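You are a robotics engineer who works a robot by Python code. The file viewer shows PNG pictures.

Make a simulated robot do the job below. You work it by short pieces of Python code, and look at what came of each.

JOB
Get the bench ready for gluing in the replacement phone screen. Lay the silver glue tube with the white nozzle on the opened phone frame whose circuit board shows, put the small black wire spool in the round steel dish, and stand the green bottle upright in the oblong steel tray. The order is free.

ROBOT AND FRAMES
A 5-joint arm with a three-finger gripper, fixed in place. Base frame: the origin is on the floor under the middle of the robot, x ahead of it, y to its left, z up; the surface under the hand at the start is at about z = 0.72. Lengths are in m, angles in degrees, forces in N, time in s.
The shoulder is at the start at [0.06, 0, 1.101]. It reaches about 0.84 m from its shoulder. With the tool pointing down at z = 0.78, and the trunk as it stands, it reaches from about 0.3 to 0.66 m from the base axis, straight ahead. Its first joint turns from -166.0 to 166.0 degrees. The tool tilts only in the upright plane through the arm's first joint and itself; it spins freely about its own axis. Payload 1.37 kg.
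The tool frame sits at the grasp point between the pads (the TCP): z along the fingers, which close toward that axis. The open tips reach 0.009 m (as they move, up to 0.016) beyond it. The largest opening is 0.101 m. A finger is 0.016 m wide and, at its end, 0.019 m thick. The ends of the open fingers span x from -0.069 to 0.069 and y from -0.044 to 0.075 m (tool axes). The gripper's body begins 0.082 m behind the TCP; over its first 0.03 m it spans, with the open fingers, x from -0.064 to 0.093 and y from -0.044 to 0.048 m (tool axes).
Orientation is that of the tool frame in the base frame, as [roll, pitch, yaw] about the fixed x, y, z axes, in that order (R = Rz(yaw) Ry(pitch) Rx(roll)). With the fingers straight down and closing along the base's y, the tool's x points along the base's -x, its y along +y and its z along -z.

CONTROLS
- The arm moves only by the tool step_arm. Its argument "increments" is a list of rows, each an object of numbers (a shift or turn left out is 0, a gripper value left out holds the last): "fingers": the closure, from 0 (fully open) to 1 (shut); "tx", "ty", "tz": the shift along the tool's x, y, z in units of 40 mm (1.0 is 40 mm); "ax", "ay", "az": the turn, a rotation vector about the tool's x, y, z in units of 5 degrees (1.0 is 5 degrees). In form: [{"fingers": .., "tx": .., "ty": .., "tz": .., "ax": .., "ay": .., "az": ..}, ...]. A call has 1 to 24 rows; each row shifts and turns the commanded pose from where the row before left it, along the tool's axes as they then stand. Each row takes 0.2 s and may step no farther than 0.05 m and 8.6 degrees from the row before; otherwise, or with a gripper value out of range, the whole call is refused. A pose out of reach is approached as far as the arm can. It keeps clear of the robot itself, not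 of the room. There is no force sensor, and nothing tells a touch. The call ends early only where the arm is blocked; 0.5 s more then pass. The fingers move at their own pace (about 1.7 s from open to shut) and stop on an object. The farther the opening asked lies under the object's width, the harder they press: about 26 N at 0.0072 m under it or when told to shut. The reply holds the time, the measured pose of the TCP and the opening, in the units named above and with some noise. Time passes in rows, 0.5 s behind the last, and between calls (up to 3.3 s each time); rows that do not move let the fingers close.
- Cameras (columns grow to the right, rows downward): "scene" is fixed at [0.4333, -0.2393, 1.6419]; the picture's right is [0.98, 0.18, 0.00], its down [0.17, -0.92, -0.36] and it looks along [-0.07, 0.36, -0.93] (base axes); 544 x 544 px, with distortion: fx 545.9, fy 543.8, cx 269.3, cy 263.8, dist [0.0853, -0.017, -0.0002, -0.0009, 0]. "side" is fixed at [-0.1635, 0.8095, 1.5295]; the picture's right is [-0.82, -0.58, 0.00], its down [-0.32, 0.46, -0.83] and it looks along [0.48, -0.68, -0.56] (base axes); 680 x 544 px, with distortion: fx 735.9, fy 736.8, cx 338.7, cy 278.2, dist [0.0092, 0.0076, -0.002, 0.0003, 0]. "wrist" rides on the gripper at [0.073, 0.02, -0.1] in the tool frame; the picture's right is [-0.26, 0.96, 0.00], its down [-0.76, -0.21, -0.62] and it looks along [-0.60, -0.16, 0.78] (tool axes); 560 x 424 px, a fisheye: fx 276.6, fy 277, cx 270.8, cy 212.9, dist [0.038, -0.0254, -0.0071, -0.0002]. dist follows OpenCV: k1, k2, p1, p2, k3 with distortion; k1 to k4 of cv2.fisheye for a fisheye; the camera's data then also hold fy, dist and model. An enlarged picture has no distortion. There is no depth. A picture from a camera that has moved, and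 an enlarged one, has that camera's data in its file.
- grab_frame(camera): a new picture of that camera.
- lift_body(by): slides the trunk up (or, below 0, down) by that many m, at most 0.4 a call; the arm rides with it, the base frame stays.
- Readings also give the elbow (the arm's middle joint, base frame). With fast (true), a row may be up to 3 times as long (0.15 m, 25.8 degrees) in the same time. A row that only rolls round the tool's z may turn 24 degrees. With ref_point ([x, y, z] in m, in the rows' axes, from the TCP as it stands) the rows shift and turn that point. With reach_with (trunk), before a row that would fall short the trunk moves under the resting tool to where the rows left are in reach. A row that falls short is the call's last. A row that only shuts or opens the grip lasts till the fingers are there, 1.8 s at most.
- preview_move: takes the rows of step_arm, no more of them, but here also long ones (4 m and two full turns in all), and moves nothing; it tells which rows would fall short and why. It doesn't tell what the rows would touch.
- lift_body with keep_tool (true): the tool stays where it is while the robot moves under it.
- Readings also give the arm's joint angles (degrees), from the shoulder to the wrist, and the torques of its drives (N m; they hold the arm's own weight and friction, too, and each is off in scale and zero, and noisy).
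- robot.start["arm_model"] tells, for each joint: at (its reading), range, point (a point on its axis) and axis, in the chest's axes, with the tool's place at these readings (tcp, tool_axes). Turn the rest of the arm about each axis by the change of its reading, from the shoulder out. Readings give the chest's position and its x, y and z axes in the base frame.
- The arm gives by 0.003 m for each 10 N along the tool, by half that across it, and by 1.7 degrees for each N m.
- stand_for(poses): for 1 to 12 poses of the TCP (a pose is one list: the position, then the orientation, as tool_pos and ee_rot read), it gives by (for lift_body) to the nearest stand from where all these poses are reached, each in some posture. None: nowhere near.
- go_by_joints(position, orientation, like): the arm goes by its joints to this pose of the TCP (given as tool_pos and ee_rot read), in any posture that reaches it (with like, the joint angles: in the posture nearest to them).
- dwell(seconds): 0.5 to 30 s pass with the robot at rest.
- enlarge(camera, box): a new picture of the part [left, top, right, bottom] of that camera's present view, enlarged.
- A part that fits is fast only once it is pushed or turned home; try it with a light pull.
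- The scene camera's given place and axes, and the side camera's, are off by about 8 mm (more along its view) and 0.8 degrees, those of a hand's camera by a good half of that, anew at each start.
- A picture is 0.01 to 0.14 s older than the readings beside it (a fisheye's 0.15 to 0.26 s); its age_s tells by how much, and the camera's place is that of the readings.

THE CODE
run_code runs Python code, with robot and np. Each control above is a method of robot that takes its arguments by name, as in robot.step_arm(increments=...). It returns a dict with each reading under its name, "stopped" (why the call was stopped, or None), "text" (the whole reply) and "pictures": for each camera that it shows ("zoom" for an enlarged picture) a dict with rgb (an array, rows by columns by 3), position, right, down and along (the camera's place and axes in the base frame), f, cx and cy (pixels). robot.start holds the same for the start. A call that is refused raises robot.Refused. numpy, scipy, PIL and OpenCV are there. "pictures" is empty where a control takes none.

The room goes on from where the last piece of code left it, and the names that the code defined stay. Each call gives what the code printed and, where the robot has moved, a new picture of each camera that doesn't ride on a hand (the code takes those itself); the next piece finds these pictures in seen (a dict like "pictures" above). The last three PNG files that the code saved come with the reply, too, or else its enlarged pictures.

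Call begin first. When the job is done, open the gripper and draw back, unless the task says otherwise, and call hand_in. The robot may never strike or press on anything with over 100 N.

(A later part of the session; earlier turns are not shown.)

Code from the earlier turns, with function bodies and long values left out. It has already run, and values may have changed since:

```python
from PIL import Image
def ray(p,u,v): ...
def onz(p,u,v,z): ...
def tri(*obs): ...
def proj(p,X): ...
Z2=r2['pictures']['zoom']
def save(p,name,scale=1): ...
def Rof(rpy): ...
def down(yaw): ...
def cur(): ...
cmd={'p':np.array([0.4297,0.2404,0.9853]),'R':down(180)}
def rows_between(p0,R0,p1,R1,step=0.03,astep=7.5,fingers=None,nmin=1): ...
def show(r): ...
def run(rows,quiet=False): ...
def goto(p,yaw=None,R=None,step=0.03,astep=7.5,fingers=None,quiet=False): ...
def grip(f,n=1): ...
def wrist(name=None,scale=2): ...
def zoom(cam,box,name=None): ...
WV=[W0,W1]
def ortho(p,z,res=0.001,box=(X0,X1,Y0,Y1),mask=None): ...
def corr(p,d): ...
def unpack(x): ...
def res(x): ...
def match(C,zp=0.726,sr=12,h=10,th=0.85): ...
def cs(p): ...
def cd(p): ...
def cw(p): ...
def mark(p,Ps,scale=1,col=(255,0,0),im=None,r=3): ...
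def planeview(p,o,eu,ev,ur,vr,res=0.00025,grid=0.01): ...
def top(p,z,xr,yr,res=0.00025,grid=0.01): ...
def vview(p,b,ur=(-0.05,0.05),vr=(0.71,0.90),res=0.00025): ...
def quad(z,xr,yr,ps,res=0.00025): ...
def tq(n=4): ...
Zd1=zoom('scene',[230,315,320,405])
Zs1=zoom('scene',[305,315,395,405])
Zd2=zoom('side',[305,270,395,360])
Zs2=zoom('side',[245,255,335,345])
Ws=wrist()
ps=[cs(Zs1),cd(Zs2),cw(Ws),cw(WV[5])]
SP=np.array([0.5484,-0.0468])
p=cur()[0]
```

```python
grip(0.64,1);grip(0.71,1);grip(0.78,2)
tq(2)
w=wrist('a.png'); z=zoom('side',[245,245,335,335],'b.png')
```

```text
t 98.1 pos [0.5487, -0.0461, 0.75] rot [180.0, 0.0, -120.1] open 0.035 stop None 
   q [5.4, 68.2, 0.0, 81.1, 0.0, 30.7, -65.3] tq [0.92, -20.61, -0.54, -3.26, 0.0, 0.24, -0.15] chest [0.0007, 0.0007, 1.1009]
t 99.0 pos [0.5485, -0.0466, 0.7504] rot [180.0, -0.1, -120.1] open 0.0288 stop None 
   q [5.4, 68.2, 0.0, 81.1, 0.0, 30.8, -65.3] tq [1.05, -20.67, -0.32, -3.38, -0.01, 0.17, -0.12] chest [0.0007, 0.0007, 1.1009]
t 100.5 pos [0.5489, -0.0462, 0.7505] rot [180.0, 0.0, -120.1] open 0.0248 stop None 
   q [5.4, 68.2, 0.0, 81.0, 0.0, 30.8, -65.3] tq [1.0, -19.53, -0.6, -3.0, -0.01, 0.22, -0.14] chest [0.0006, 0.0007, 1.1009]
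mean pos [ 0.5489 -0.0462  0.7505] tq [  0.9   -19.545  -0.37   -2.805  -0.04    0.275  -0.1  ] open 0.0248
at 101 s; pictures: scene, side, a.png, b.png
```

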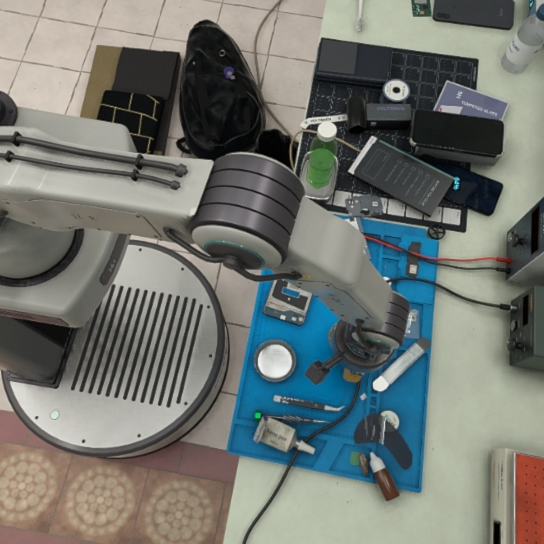

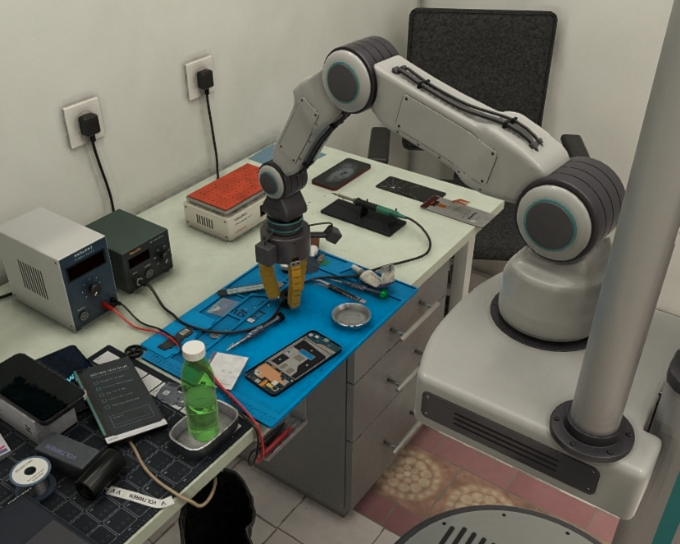

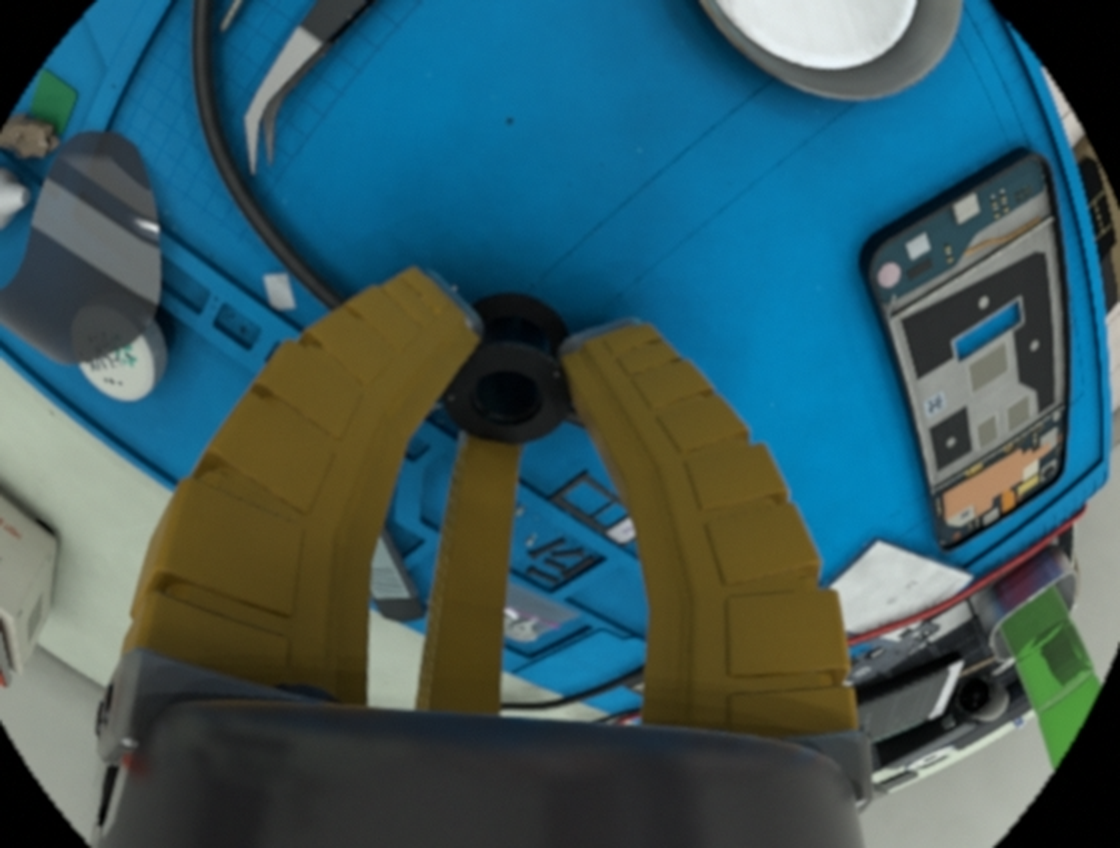

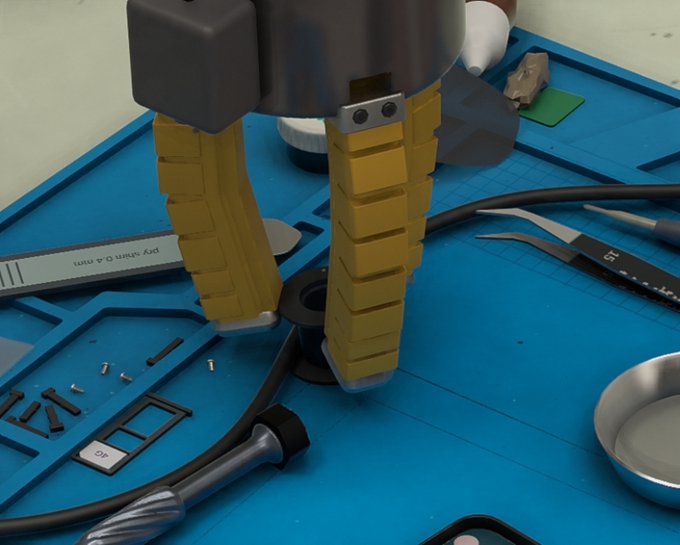

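```python
def rel(d,step=0.004,quiet=False):
    R=cmd['R']; d=np.array(d,float)
    return run(rows_between(np.zeros(3),R,d,R,step=step),quiet)
rel([-0.002,0,0.0012])
rel([-0.013,-0.001,0.0005],step=0.003)
w1=wrist(); z1=zoom('side',[245,245,335,335])
rel([0,0,0.012],step=0.003)
rel([0,0,0.028],step=0.008)
run([{}])
w2=wrist(); z2=zoom('side',[245,245,335,335])
Image.fromarray(np.hstack([w1['rgb'],w2['rgb']])).resize((1680,636)).save('a.png')
Image.fromarray(np.hstack([z1['rgb'],z2['rgb']])).save('b.png')
```

```text
t 101.7 pos [0.5463, -0.0452, 0.7512] rot [179.9, -0.1, -120.1] open 0.0244 stop None 
   q [5.4, 67.8, 0.0, 82.0, 0.0, 30.3, -65.3] tq [0.87, -20.78, -0.67, -3.35, -0.08, 0.35, -0.18] chest [0.0006, 0.0007, 1.1009]
t 103.3 pos [0.5331, -0.0486, 0.7525] rot [179.9, -0.1, -120.1] open 0.0244 stop None 
   q [5.8, 66.3, 0.0, 86.2, 0.0, 27.6, -65.6] tq [1.27, -19.68, -0.63, -3.33, -0.02, 0.25, -0.08] chest [0.0006, 0.0007, 1.1009]
t 104.6 pos [0.5344, -0.0469, 0.765] rot [180.0, -0.1, -120.1] open 0.0244 stop None 
   q [5.7, 64.6, 0.0, 87.0, 0.0, 28.5, -65.6] tq [0.4, -19.62, -0.72, -3.43, -0.03, 0.34, -0.02] chest [0.0006, 0.0007, 1.1009]
t 106.0 pos [0.5341, -0.0489, 0.7911] rot [179.9, -0.1, -120.1] open 0.0244 stop None 
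   q [5.8, 60.6, 0.0, 88.6, 0.0, 30.8, -65.7] tq [0.82, -19.06, -0.8, -3.17, 0.02, 0.05, -0.1] chest [0.0006, 0.0007, 1.1009]
t 106.5 pos [0.5341, -0.0489, 0.7909] rot [179.9, -0.1, -120.1] open 0.0244 stop None 
   q [5.8, 60.7, 0.0, 88.6, 0.0, 30.8, -65.7] tq [1.32, -19.77, -0.61, -3.25, 0.0, 0.24, -0.12] chest [0.0006, 0.0007, 1.1009]
at 106 s; pictures: scene, side, a.png, b.png
```

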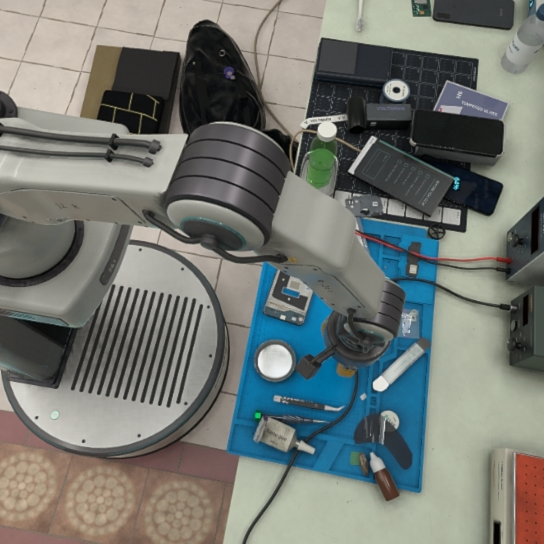

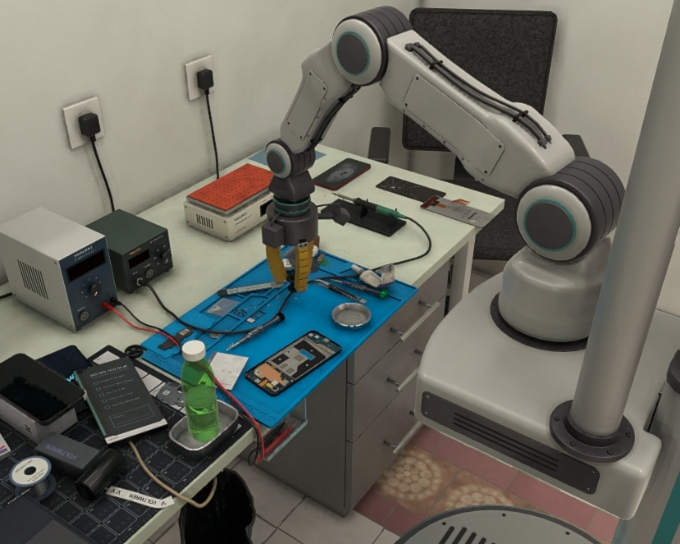

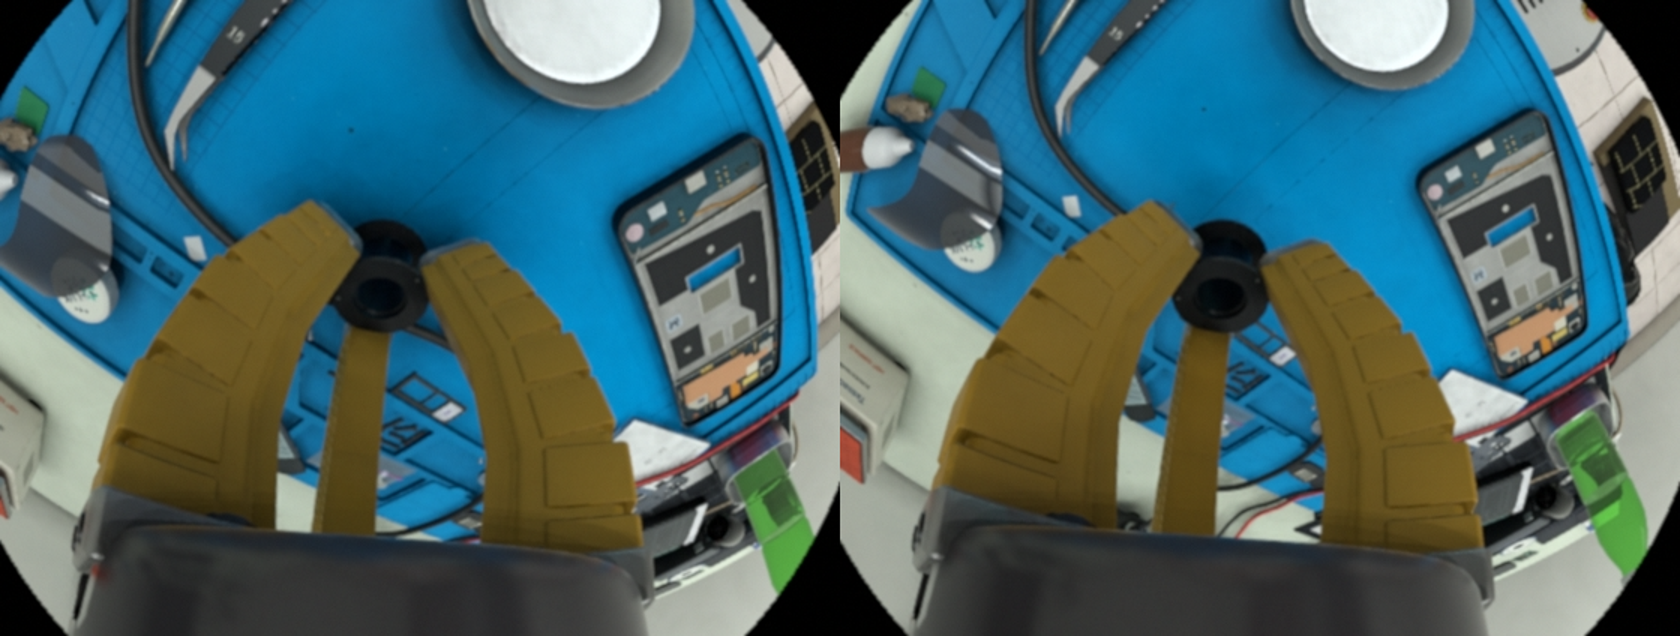

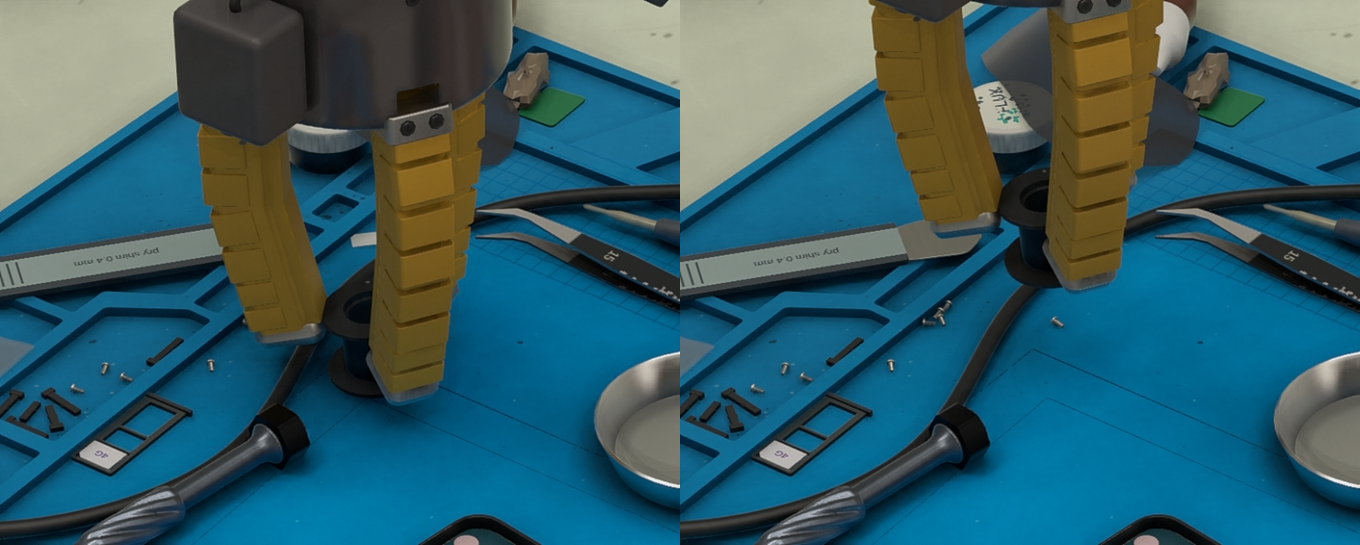

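```python
D=np.array([0.4272,-0.0722])
goto([*D,0.79],240,step=0.015)
goto([*D,0.768],240,step=0.006)
goto([*D,0.758],240,step=0.004)
tq(3)
w=wrist('a.png'); z=zoom('side',[305,260,395,350],'b.png')
```

```text
t 108.6 pos [0.4283, -0.0714, 0.7916] rot [180.0, 0.0, -120.1] open 0.0244 stop None 
   q [11.1, 52.6, 0.0, 116.4, 0.0, 11.1, -71.0] tq [0.72, -16.51, -0.59, -2.33, -0.07, 0.36, -0.08] chest [0.0004, 0.0006, 1.1009]
t 109.9 pos [0.4256, -0.0705, 0.7672] rot [180.0, 0.0, -120.1] open 0.0244 stop None 
   q [11.1, 56.6, 0.0, 115.3, 0.0, 8.1, -71.0] tq [1.02, -17.61, -0.48, -1.64, -0.04, 0.23, -0.05] chest [0.0004, 0.0006, 1.1009]
t 111.0 pos [0.4272, -0.0717, 0.7574] rot [180.0, 0.0, -120.1] open 0.0244 stop None 
   q [11.3, 58.1, 0.0, 114.3, 0.0, 7.6, -71.2] tq [0.74, -17.8, -0.38, -1.34, -0.02, 0.14, -0.13] chest [0.0004, 0.0006, 1.1009]
mean pos [ 0.4271 -0.0716  0.7576] tq [  1.1733 -17.3967  -0.5467  -1.5567  -0.0233   0.1867  -0.1433] open 0.0244
at 112 s; pictures: scene, side, a.png, b.png
```

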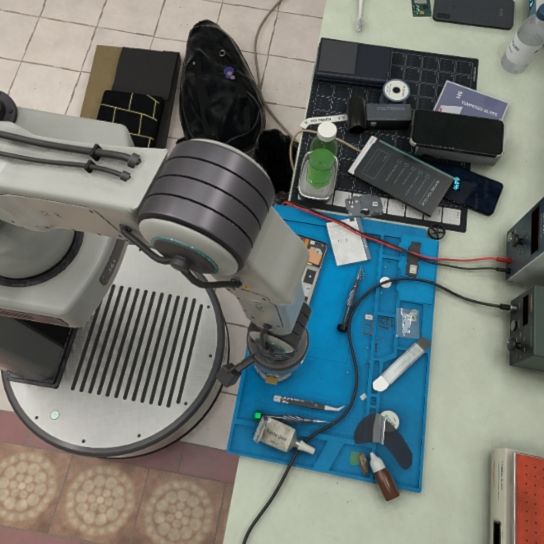

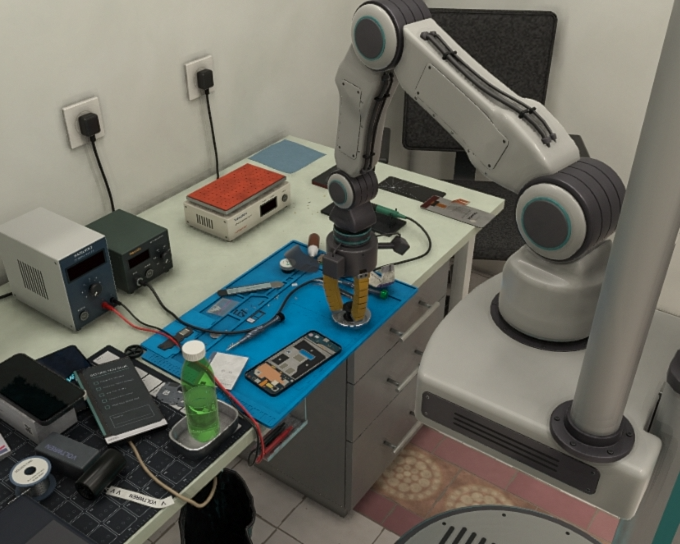

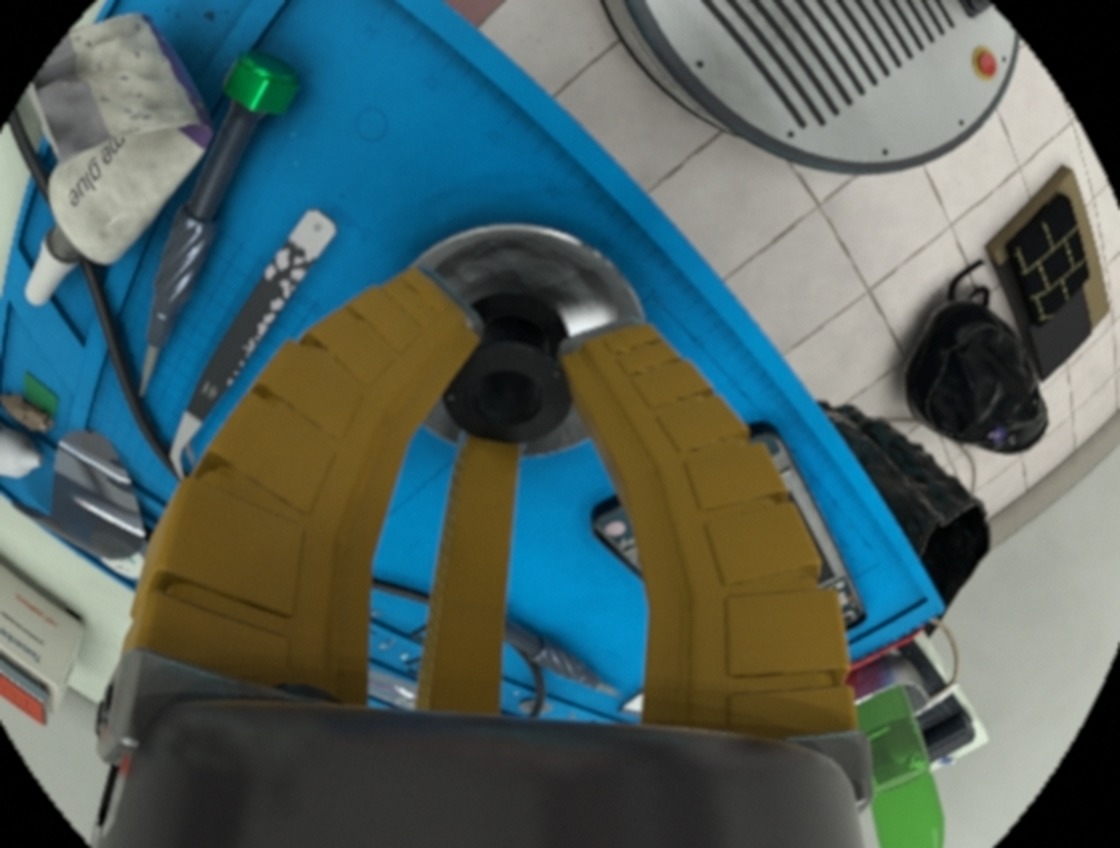

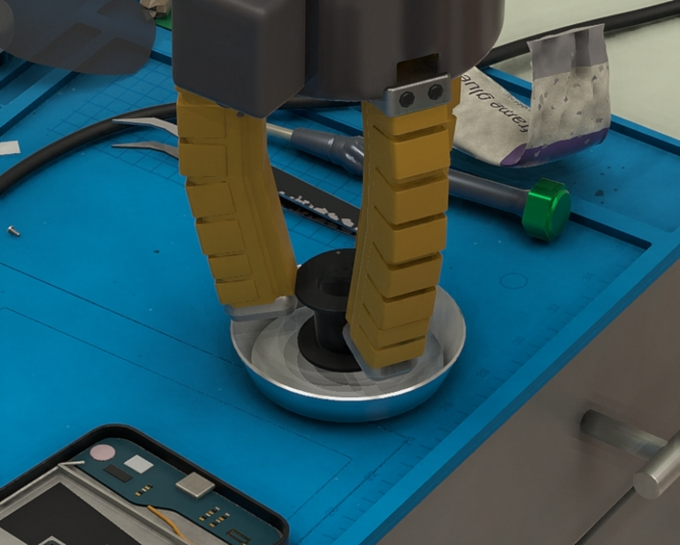

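```python
rel([0,0,-0.003],quiet=True);tq(3)
rel([0,0,-0.002],quiet=True);tq(3)
z1=zoom('side',[305,260,395,350])
if cur()[0][2]>0.7522:
    rel([0,0,0.7517-cur()[0][2]],quiet=True);tq(3)
z2=zoom('side',[305,260,395,350])
Image.fromarray(np.hstack([z1['rgb'],z2['rgb']])).save('b.png')
```

```text
mean pos [ 0.4282 -0.0716  0.7557] tq [  1.01   -17.4533  -0.3833  -1.6767  -0.0633   0.21    -0.1233] open 0.0244
mean pos [ 0.4267 -0.0721  0.7549] tq [  0.79   -15.8267  -0.54    -0.96    -0.0267   0.4933  -0.1233] open 0.0253
mean pos [ 0.4269 -0.0729  0.7519] tq [  0.4067 -15.6233  -0.23    -1.9433  -0.0533  -0.08    -0.1367] open 0.0256
at 117 s; pictures: scene, side, b.png
```

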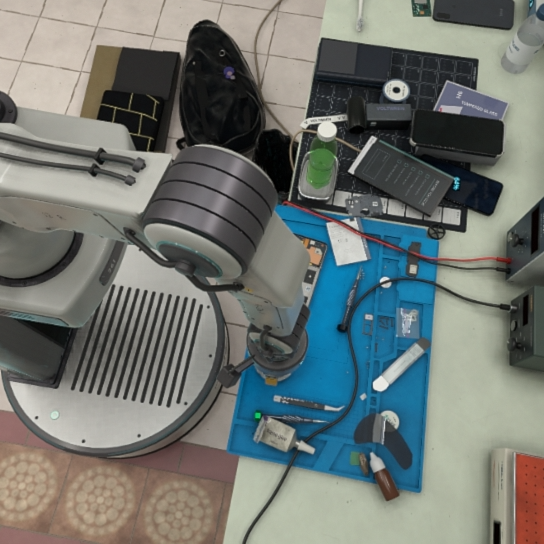

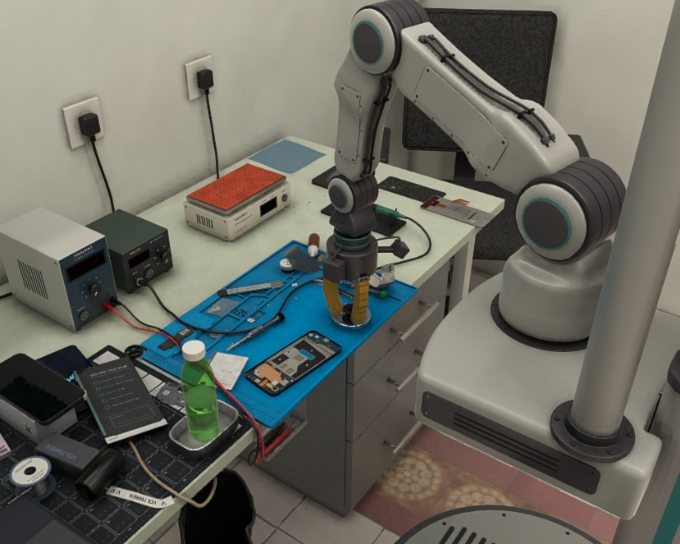

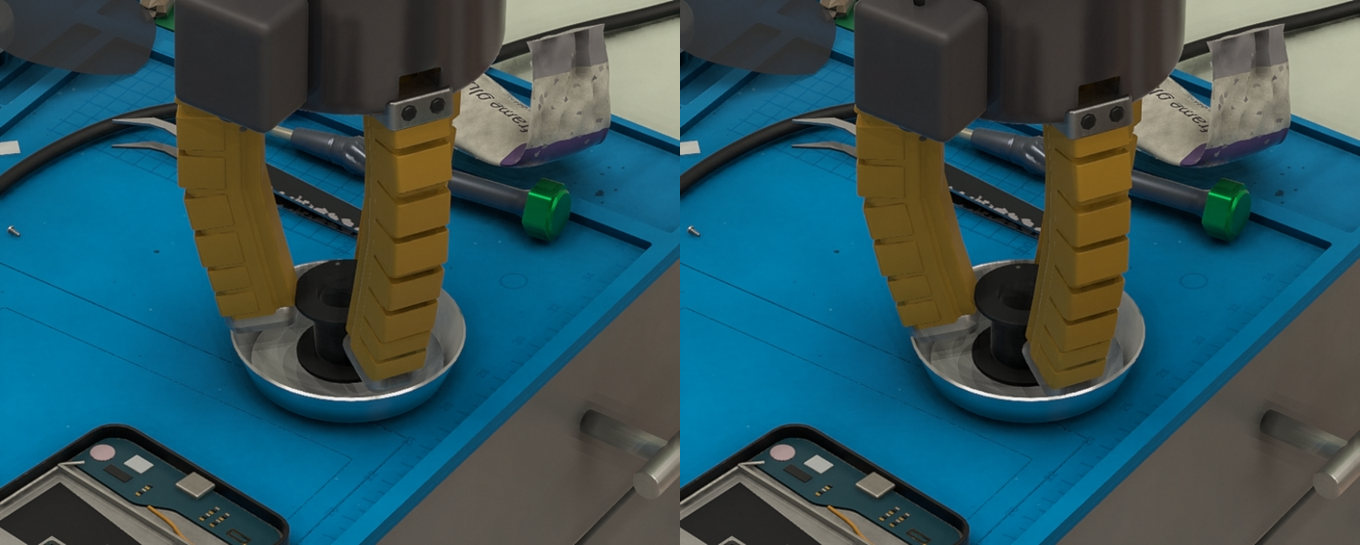

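```python
rel([0,0,0.002])
grip(0.72,1)
rel([0,0,0.002])
grip(0.66,1)
rel([0,0,0.002])
grip(0.55,1)
z1=zoom('side',[305,260,395,350])
rel([0,0,0.025],step=0.005)
goto([0.44,-0.09,0.85],240,step=0.02)
z2=zoom('side',[305,260,395,350])
Image.fromarray(np.hstack([z1['rgb'],z2['rgb']])).save('b.png')
w=wrist('a.png')
```

```text
t 117.5 pos [0.427, -0.0728, 0.7521] rot [-180.0, 0.0, -119.6] open 0.0252 stop None 
   q [11.2, 59.2, 0.0, 114.0, 0.0, 6.7, -71.6] tq [0.53, -16.97, -0.59, -1.15, -0.06, 0.08, -0.02] chest [-0.0008, -0.0003, 1.1009]
t 118.9 pos [0.4276, -0.0718, 0.7518] rot [-179.9, -0.1, -119.7] open 0.0276 stop None 
   q [11.2, 59.2, 0.0, 114.0, 0.0, 6.6, -71.5] tq [1.33, -17.1, -0.35, -1.71, -0.05, 0.25, -0.16] chest [-0.0007, -0.0003, 1.1009]
t 119.5 pos [0.4265, -0.0723, 0.7534] rot [-179.8, 0.0, -119.5] open 0.0276 stop None 
   q [11.2, 58.9, 0.0, 114.3, 0.0, 6.7, -71.6] tq [1.38, -17.8, -0.39, -1.5, -0.04, 0.03, -0.22] chest [-0.0007, -0.0003, 1.1009]
t 120.7 pos [0.427, -0.0727, 0.7532] rot [-179.8, 0.0, -119.5] open 0.0333 stop None 
   q [11.3, 58.9, 0.0, 114.1, 0.0, 6.8, -71.6] tq [0.79, -17.09, -0.41, -1.57, -0.1, 0.16, -0.15] chest [-0.0007, -0.0003, 1.1009]
t 121.3 pos [0.4279, -0.0726, 0.7558] rot [-179.8, 0.0, -119.5] open 0.0333 stop None 
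   q [11.2, 58.6, 0.0, 114.3, 0.0, 7.0, -71.6] tq [0.79, -17.11, -0.63, -1.23, -0.01, 0.19, -0.1] chest [-0.0007, -0.0003, 1.1009]
t 122.2 pos [0.4265, -0.0738, 0.7551] rot [-179.8, 0.0, -119.5] open 0.0445 stop None 
   q [11.4, 58.6, 0.0, 114.4, 0.0, 6.9, -71.7] tq [1.01, -17.13, -0.21, -1.7, -0.03, 0.16, -0.14] chest [-0.0007, -0.0003, 1.1009]
t 123.4 pos [0.428, -0.0726, 0.7802] rot [-179.9, 0.0, -119.5] open 0.0445 stop None 
   q [11.2, 54.5, 0.0, 115.8, 0.0, 9.5, -71.6] tq [1.2, -17.33, -0.59, -2.18, -0.02, 0.25, -0.18] chest [-0.0008, -0.0003, 1.1009]
t 124.7 pos [0.4386, -0.0915, 0.8519] rot [-179.8, 0.0, -120.1] open 0.0445 stop None 
   q [13.7, 44.3, 0.0, 114.4, 0.0, 21.1, -73.5] tq [1.69, -15.97, -0.67, -3.05, -0.06, 0.31, -0.17] chest [-0.0008, -0.0003, 1.1009]
at 125 s; pictures: scene, side, b.png, a.png
```

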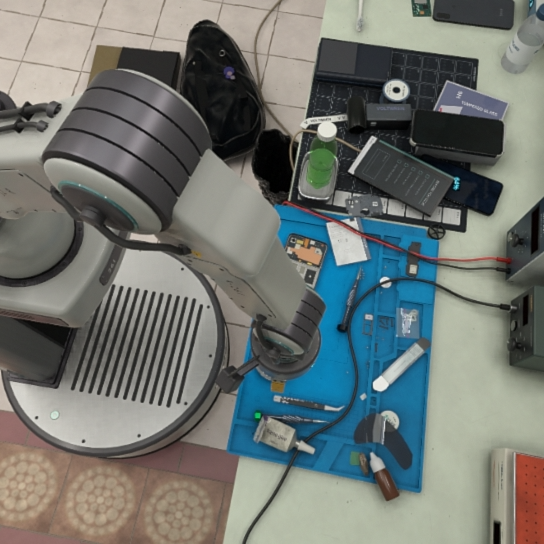

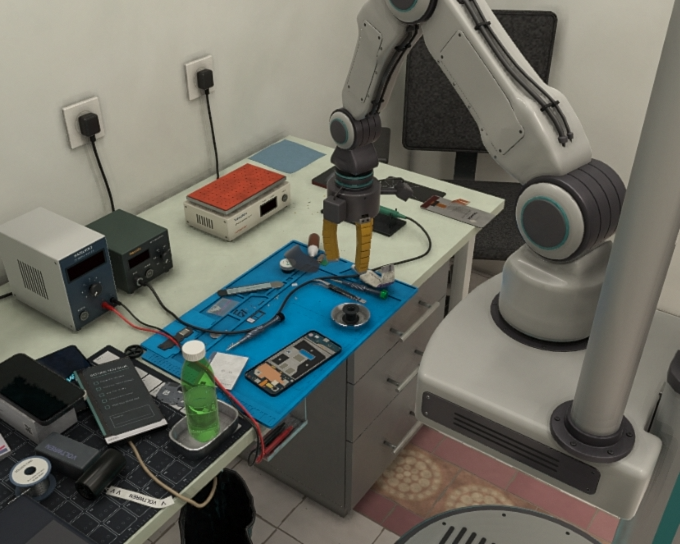

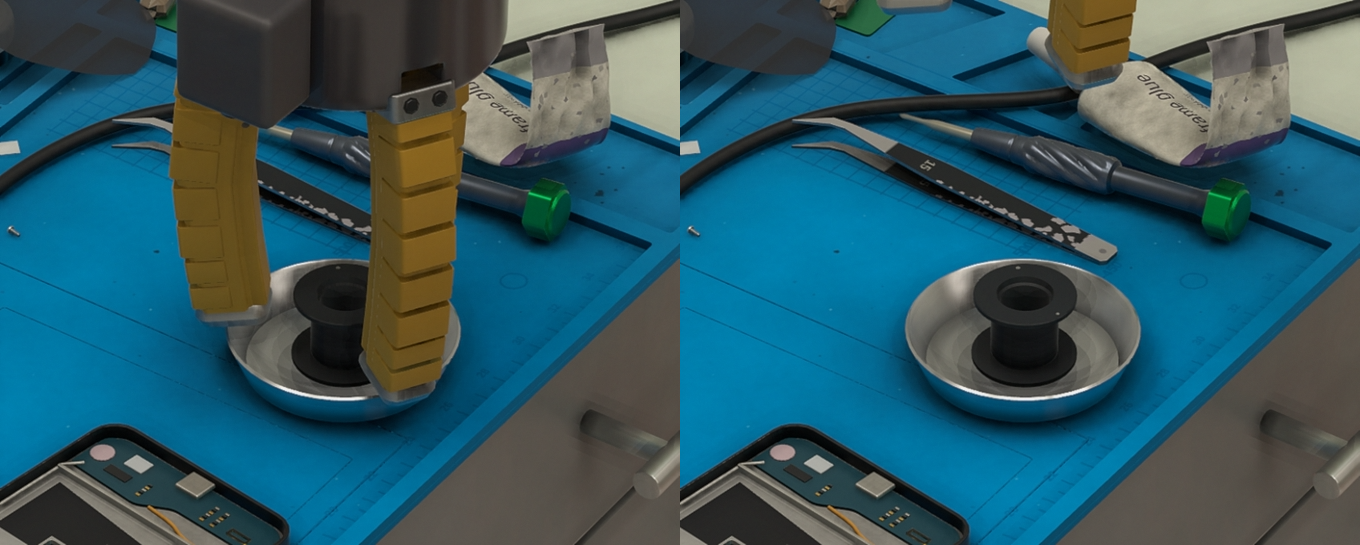

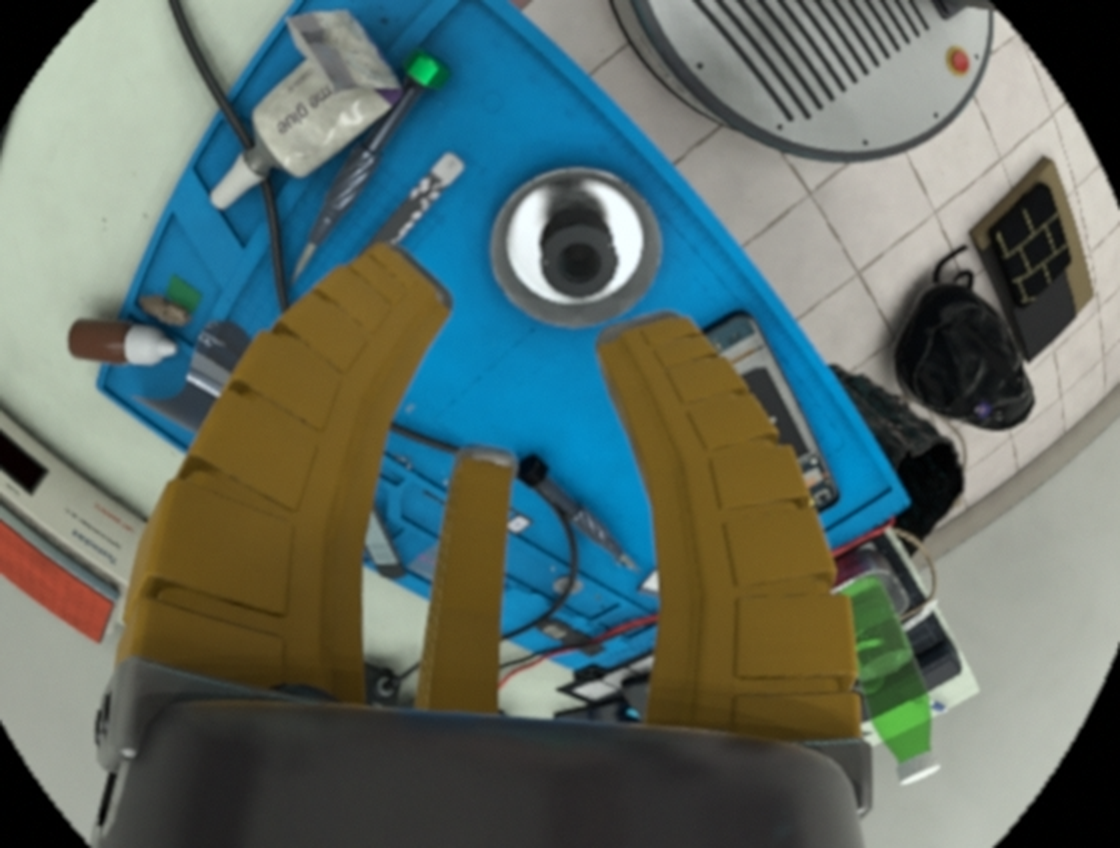

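```python
grip(0.0,1)
TV=[]
for p,yaw in [([0.46,-0.19,0.81],285),([0.46,-0.19,0.81],195),([0.46,-0.19,0.81],105),([0.46,-0.19,0.81],30)]:
    if not TV: goto([0.46,-0.19,0.85],yaw)
    goto(p,yaw,astep=8); run([{}]*2,quiet=True)
    TV.append(wrist())
goto([0.50,-0.05,0.93],120)
Zu1=zoom('side',[330,235,420,315]); Zu2=zoom('scene',[240,390,330,480])
ws=[w['rgb'][20:330,100:440] for w in TV]
Image.fromarray(np.vstack([np.hstack(ws[:2]),np.hstack(ws[2:])])).resize((1360,1240),Image.LANCZOS).save('tv.png')
Image.fromarray(np.hstack([Zu1['rgb'][:544],Zu2['rgb']])).save('tz.png')
```

```text
t 126.2 pos [0.4406, -0.0914, 0.851] rot [-179.8, 0.0, -120.1] open 0.0988 stop None 
   q [13.6, 44.3, 0.0, 114.3, 0.0, 21.2, -73.5] tq [1.06, -16.28, -0.55, -2.48, 0.0, 0.18, -0.14] chest [-0.0008, -0.0004, 1.1009]
t 128.1 pos [0.4597, -0.1916, 0.8464] rot [179.6, 0.4, -75.1] open 0.0988 stop None 
   q [25.6, 50.2, 0.0, 99.4, 0.0, 31.0, -130.5] tq [0.25, -18.91, -0.25, -3.34, -0.07, 0.07, -0.05] chest [-0.0008, -0.0006, 1.1009]
t 128.9 pos [0.4601, -0.1886, 0.8104] rot [-179.9, -0.1, -75.2] open 0.0988 stop None 
   q [25.2, 54.8, 0.0, 99.7, 0.0, 25.4, -130.0] tq [1.31, -18.95, -0.48, -3.06, -0.01, 0.14, -0.11] chest [-0.0007, -0.0007, 1.1009]
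t 132.4 pos [0.4585, -0.19, 0.8102] rot [-179.9, 0.0, -165.1] open 0.0988 stop None 
   q [25.5, 54.6, 0.0, 100.1, 0.0, 25.2, -40.3] tq [0.75, -18.73, -0.8, -2.67, -0.05, 0.27, -0.17] chest [-0.0007, -0.0007, 1.1009]
t 136.0 pos [0.4596, -0.1892, 0.8107] rot [-180.0, -0.1, 105.1] open 0.0988 stop None 
   q [25.3, 54.8, 0.0, 99.4, 0.0, 25.9, 49.5] tq [0.7, -18.83, -0.35, -2.82, -0.12, 0.18, -0.17] chest [-0.0007, -0.0007, 1.1009]
t 139.0 pos [0.4618, -0.1905, 0.8093] rot [-179.9, 0.1, 29.8] open 0.0988 stop None 
   q [25.4, 55.1, 0.0, 98.8, 0.0, 26.2, 124.8] tq [1.01, -18.72, -0.93, -3.06, -0.01, 0.19, -0.19] chest [-0.0007, -0.0007, 1.1009]
t 142.6 pos [0.4984, -0.052, 0.9346] rot [179.4, 0.5, 119.9] open 0.0988 stop None 
   q [6.8, 38.5, 0.0, 100.0, 0.0, 40.8, 53.3] tq [0.82, -16.77, -1.0, -4.24, 0.0, 0.26, -0.08] chest [-0.0008, -0.0001, 1.1009]
at 143 s; pictures: scene, side, tv.png, tz.png
```

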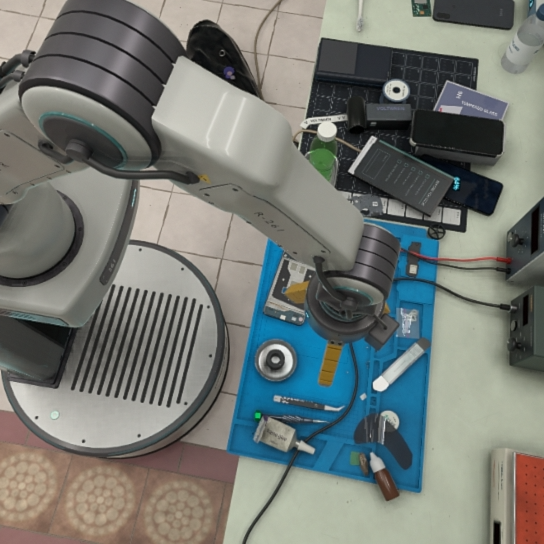

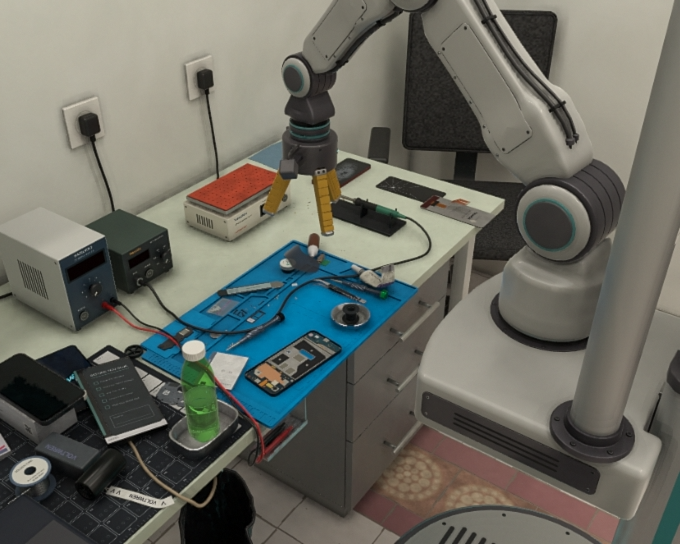

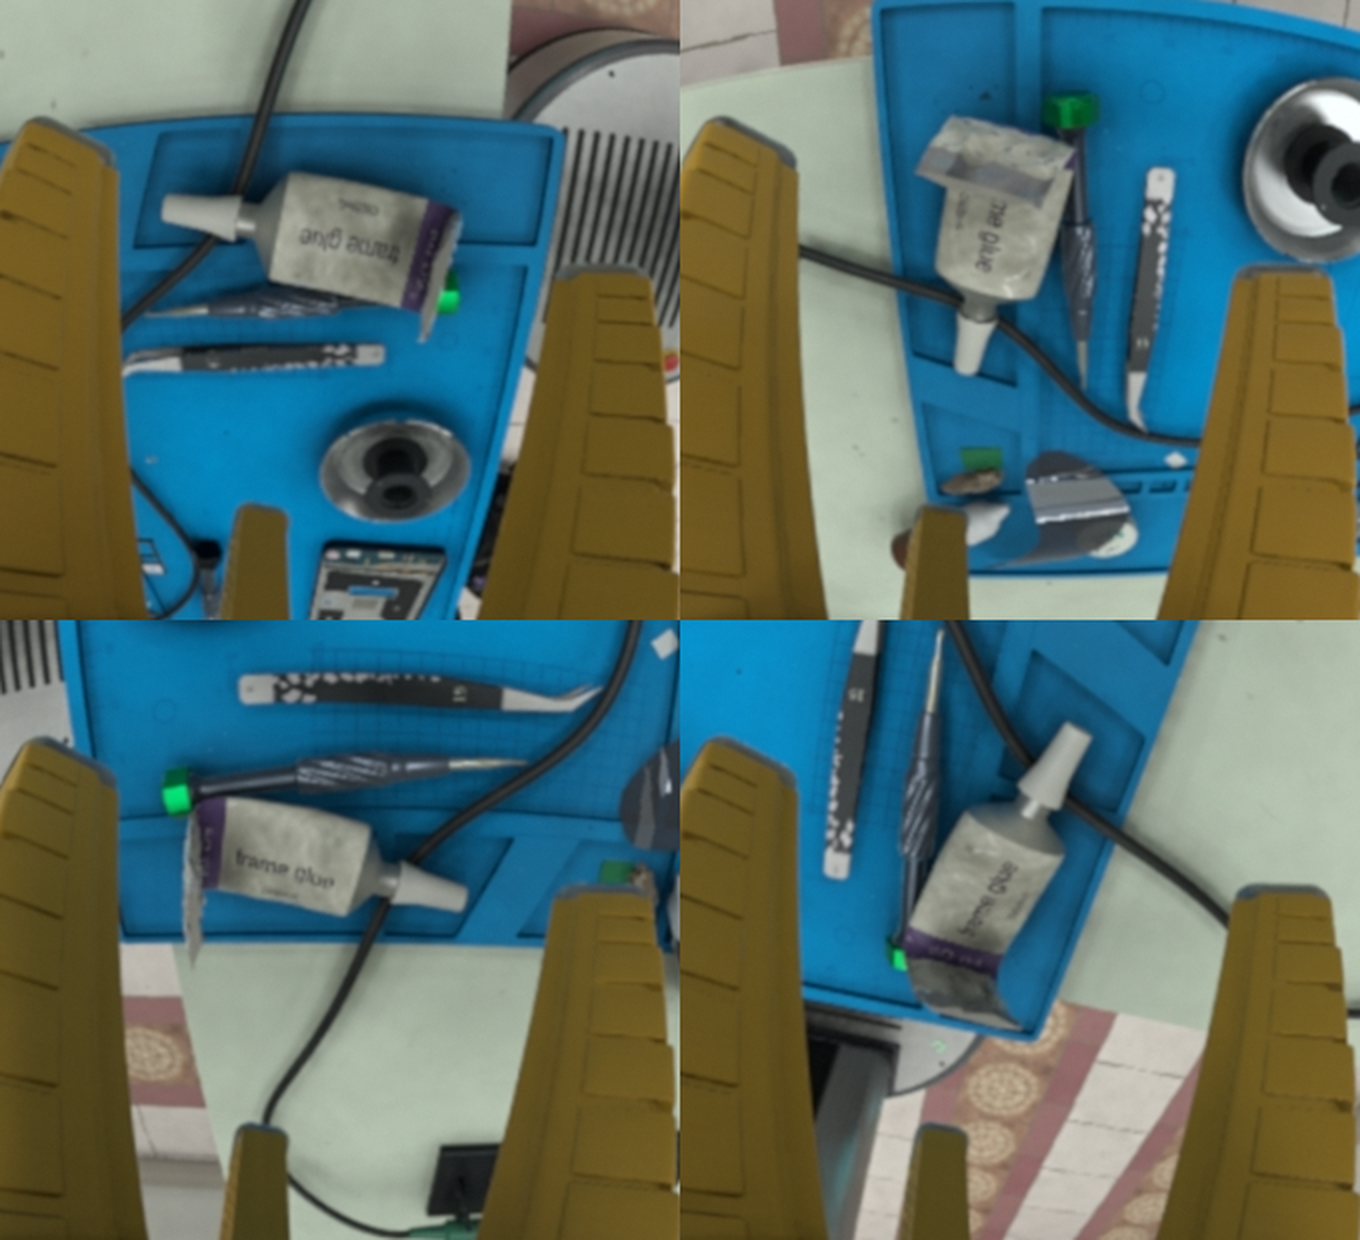

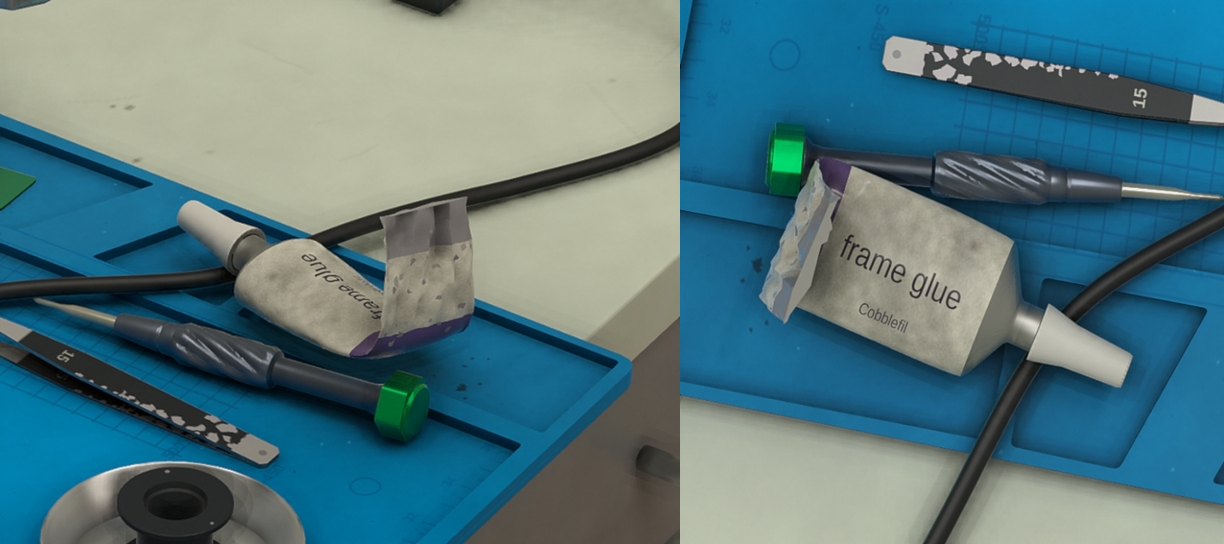

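```python
def tv(i,u,v): return (cw(TV[i]),(u-680*(i%2)+.5)/2-.5+100,(v-620*(i//2)+.5)/2-.5+20)
a=cs(Zu2);b=cd(Zu1)
print('sh+',tri((a,334,241),tv(0,272,281),tv(2,370,826),tv(3,968,812)))
print('sh-',tri((a,282,376),tv(0,292,174),tv(2,347,915),tv(3,1064,851)))
print('pur+',tri((a,171,166),(b,349,356),tv(0,403,306),tv(2,228,798),tv(3,910,928)))
print('pur-',tri(tv(0,429,202),tv(2,218,890),tv(3,1005,952)))
print('tail+',tri((a,160,192),(b,381,217)),'tail-',tri((a,105,323),(b,467,198)))
print('e',tri((a,273,301),(b,308,260)), 'm',tri((a,201,265),(b,365,309)))
print('tip',tri((a,448,371),(b,187,213),tv(0,164,208),tv(2,466,898)))
print('grip end',tri((a,254,175),(b,272,367)),'grip front',tri((a,388,187),(b,172,338)),'green',tri((a,108,160),(b,402,405)))
Image.fromarray(np.hstack([top(cs(Z2),0.728,(0.38,0.50),(-0.02,0.18),0.00025),top(cw(WV[2]),0.728,(0.38,0.50),(-0.02,0.18),0.00025),top(cw(WV[6]),0.728,(0.38,0.50),(-0.02,0.18),0.00025)])).save('ph.png')
Zp=zoom('side',[240,315,350,410],'ph2.png')
```

```text
sh+ (array([ 0.4774, -0.175 ,  0.7394]), [0.0011, 0.0013, 0.0003, 0.0007])
sh- (array([ 0.47  , -0.2104,  0.7333]), [0.001, 0.0018, 0.0009, 0.0008])
pur+ (array([ 0.4319, -0.1644,  0.7398]), [0.0012, 0.001, 0.0014, 0.0007, 0.0006])
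pur- (array([ 0.4239, -0.2011,  0.7319]), [0.0009, 0.0006, 0.0009])
tail+ (array([ 0.4314, -0.1749,  0.7796]), [0.0005, 0.0005]) tail- (array([ 0.4236, -0.2077,  0.7713]), [0.0005, 0.0005])
e (array([ 0.4652, -0.193 ,  0.7425]), [0.0001, 0.0001]) m (array([ 0.4442, -0.1879,  0.737 ]), [0.0014, 0.0014])
tip (array([ 0.5124, -0.2015,  0.736 ]), [0.0007, 0.0002, 0.0006, 0.0004])
grip end (array([ 0.4555, -0.1612,  0.7275]), [0.0003, 0.0003]) grip front (array([ 0.4897, -0.1585,  0.7255]), [0.0016, 0.0016]) green (array([ 0.4159, -0.165 ,  0.7287]), [0.0004, 0.0004])
at 143 s; pictures: ph.png, ph2.png
```

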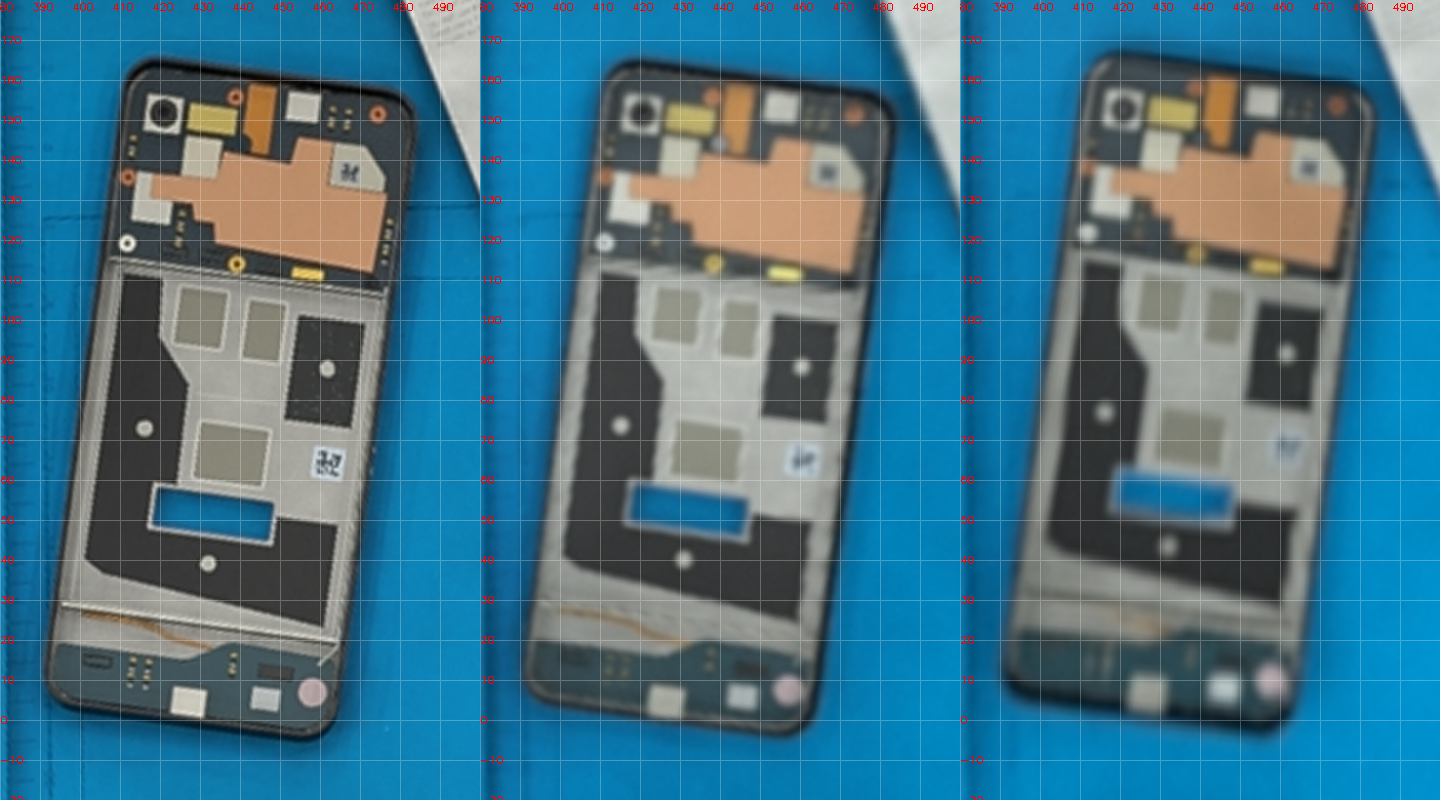

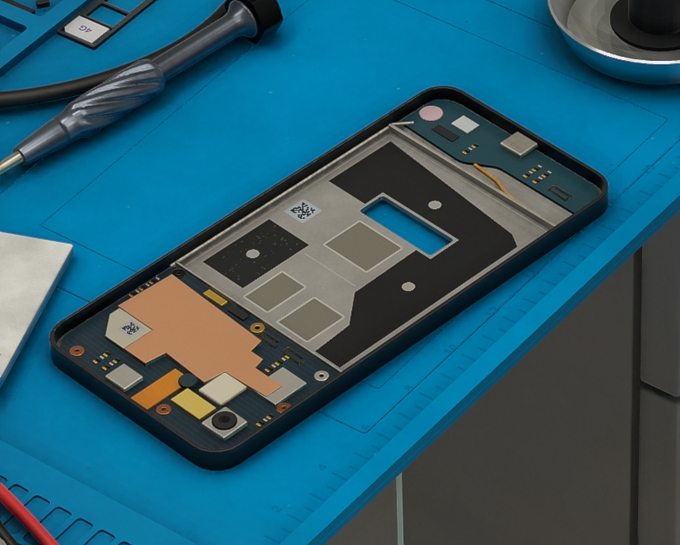

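```python
TC=np.array([0.4172,-0.1845])
goto([*TC,0.85],201,fingers=0.55)
goto([*TC,0.805],201,step=0.012)
goto([*TC,0.785],201,step=0.006)
tq(2)
w=wrist('a.png'); z=zoom('side',[335,225,425,305],'b.png')
```

```text
t 145.4 pos [0.4137, -0.1837, 0.8466] rot [179.5, -0.5, -158.8] open 0.0446 stop None 
   q [27.4, 46.0, 0.0, 111.2, 0.0, 23.5, -48.5] tq [0.68, -17.56, -0.73, -2.78, -0.03, 0.29, -0.07] chest [-0.0009, -0.0006, 1.1009]
t 146.7 pos [0.4187, -0.1835, 0.805] rot [179.9, -0.1, -159.0] open 0.0446 stop None 
   q [27.0, 52.4, 0.0, 109.5, 0.0, 18.2, -48.0] tq [0.84, -17.83, -0.67, -2.17, -0.04, 0.07, -0.12] chest [-0.0009, -0.0007, 1.1009]
t 148.0 pos [0.4171, -0.1841, 0.7838] rot [180.0, 0.0, -159.5] open 0.0446 stop None 
   q [27.3, 55.5, 0.0, 108.9, 0.0, 15.7, -47.7] tq [1.22, -18.28, -0.69, -1.77, -0.04, 0.2, -0.16] chest [-0.0008, -0.0007, 1.1009]
mean pos [ 0.4171 -0.1841  0.784 ] tq [  0.75  -18.17   -0.56   -2.335   0.04    0.225  -0.14 ] open 0.0446
at 149 s; pictures: scene, side, a.png, b.png
```

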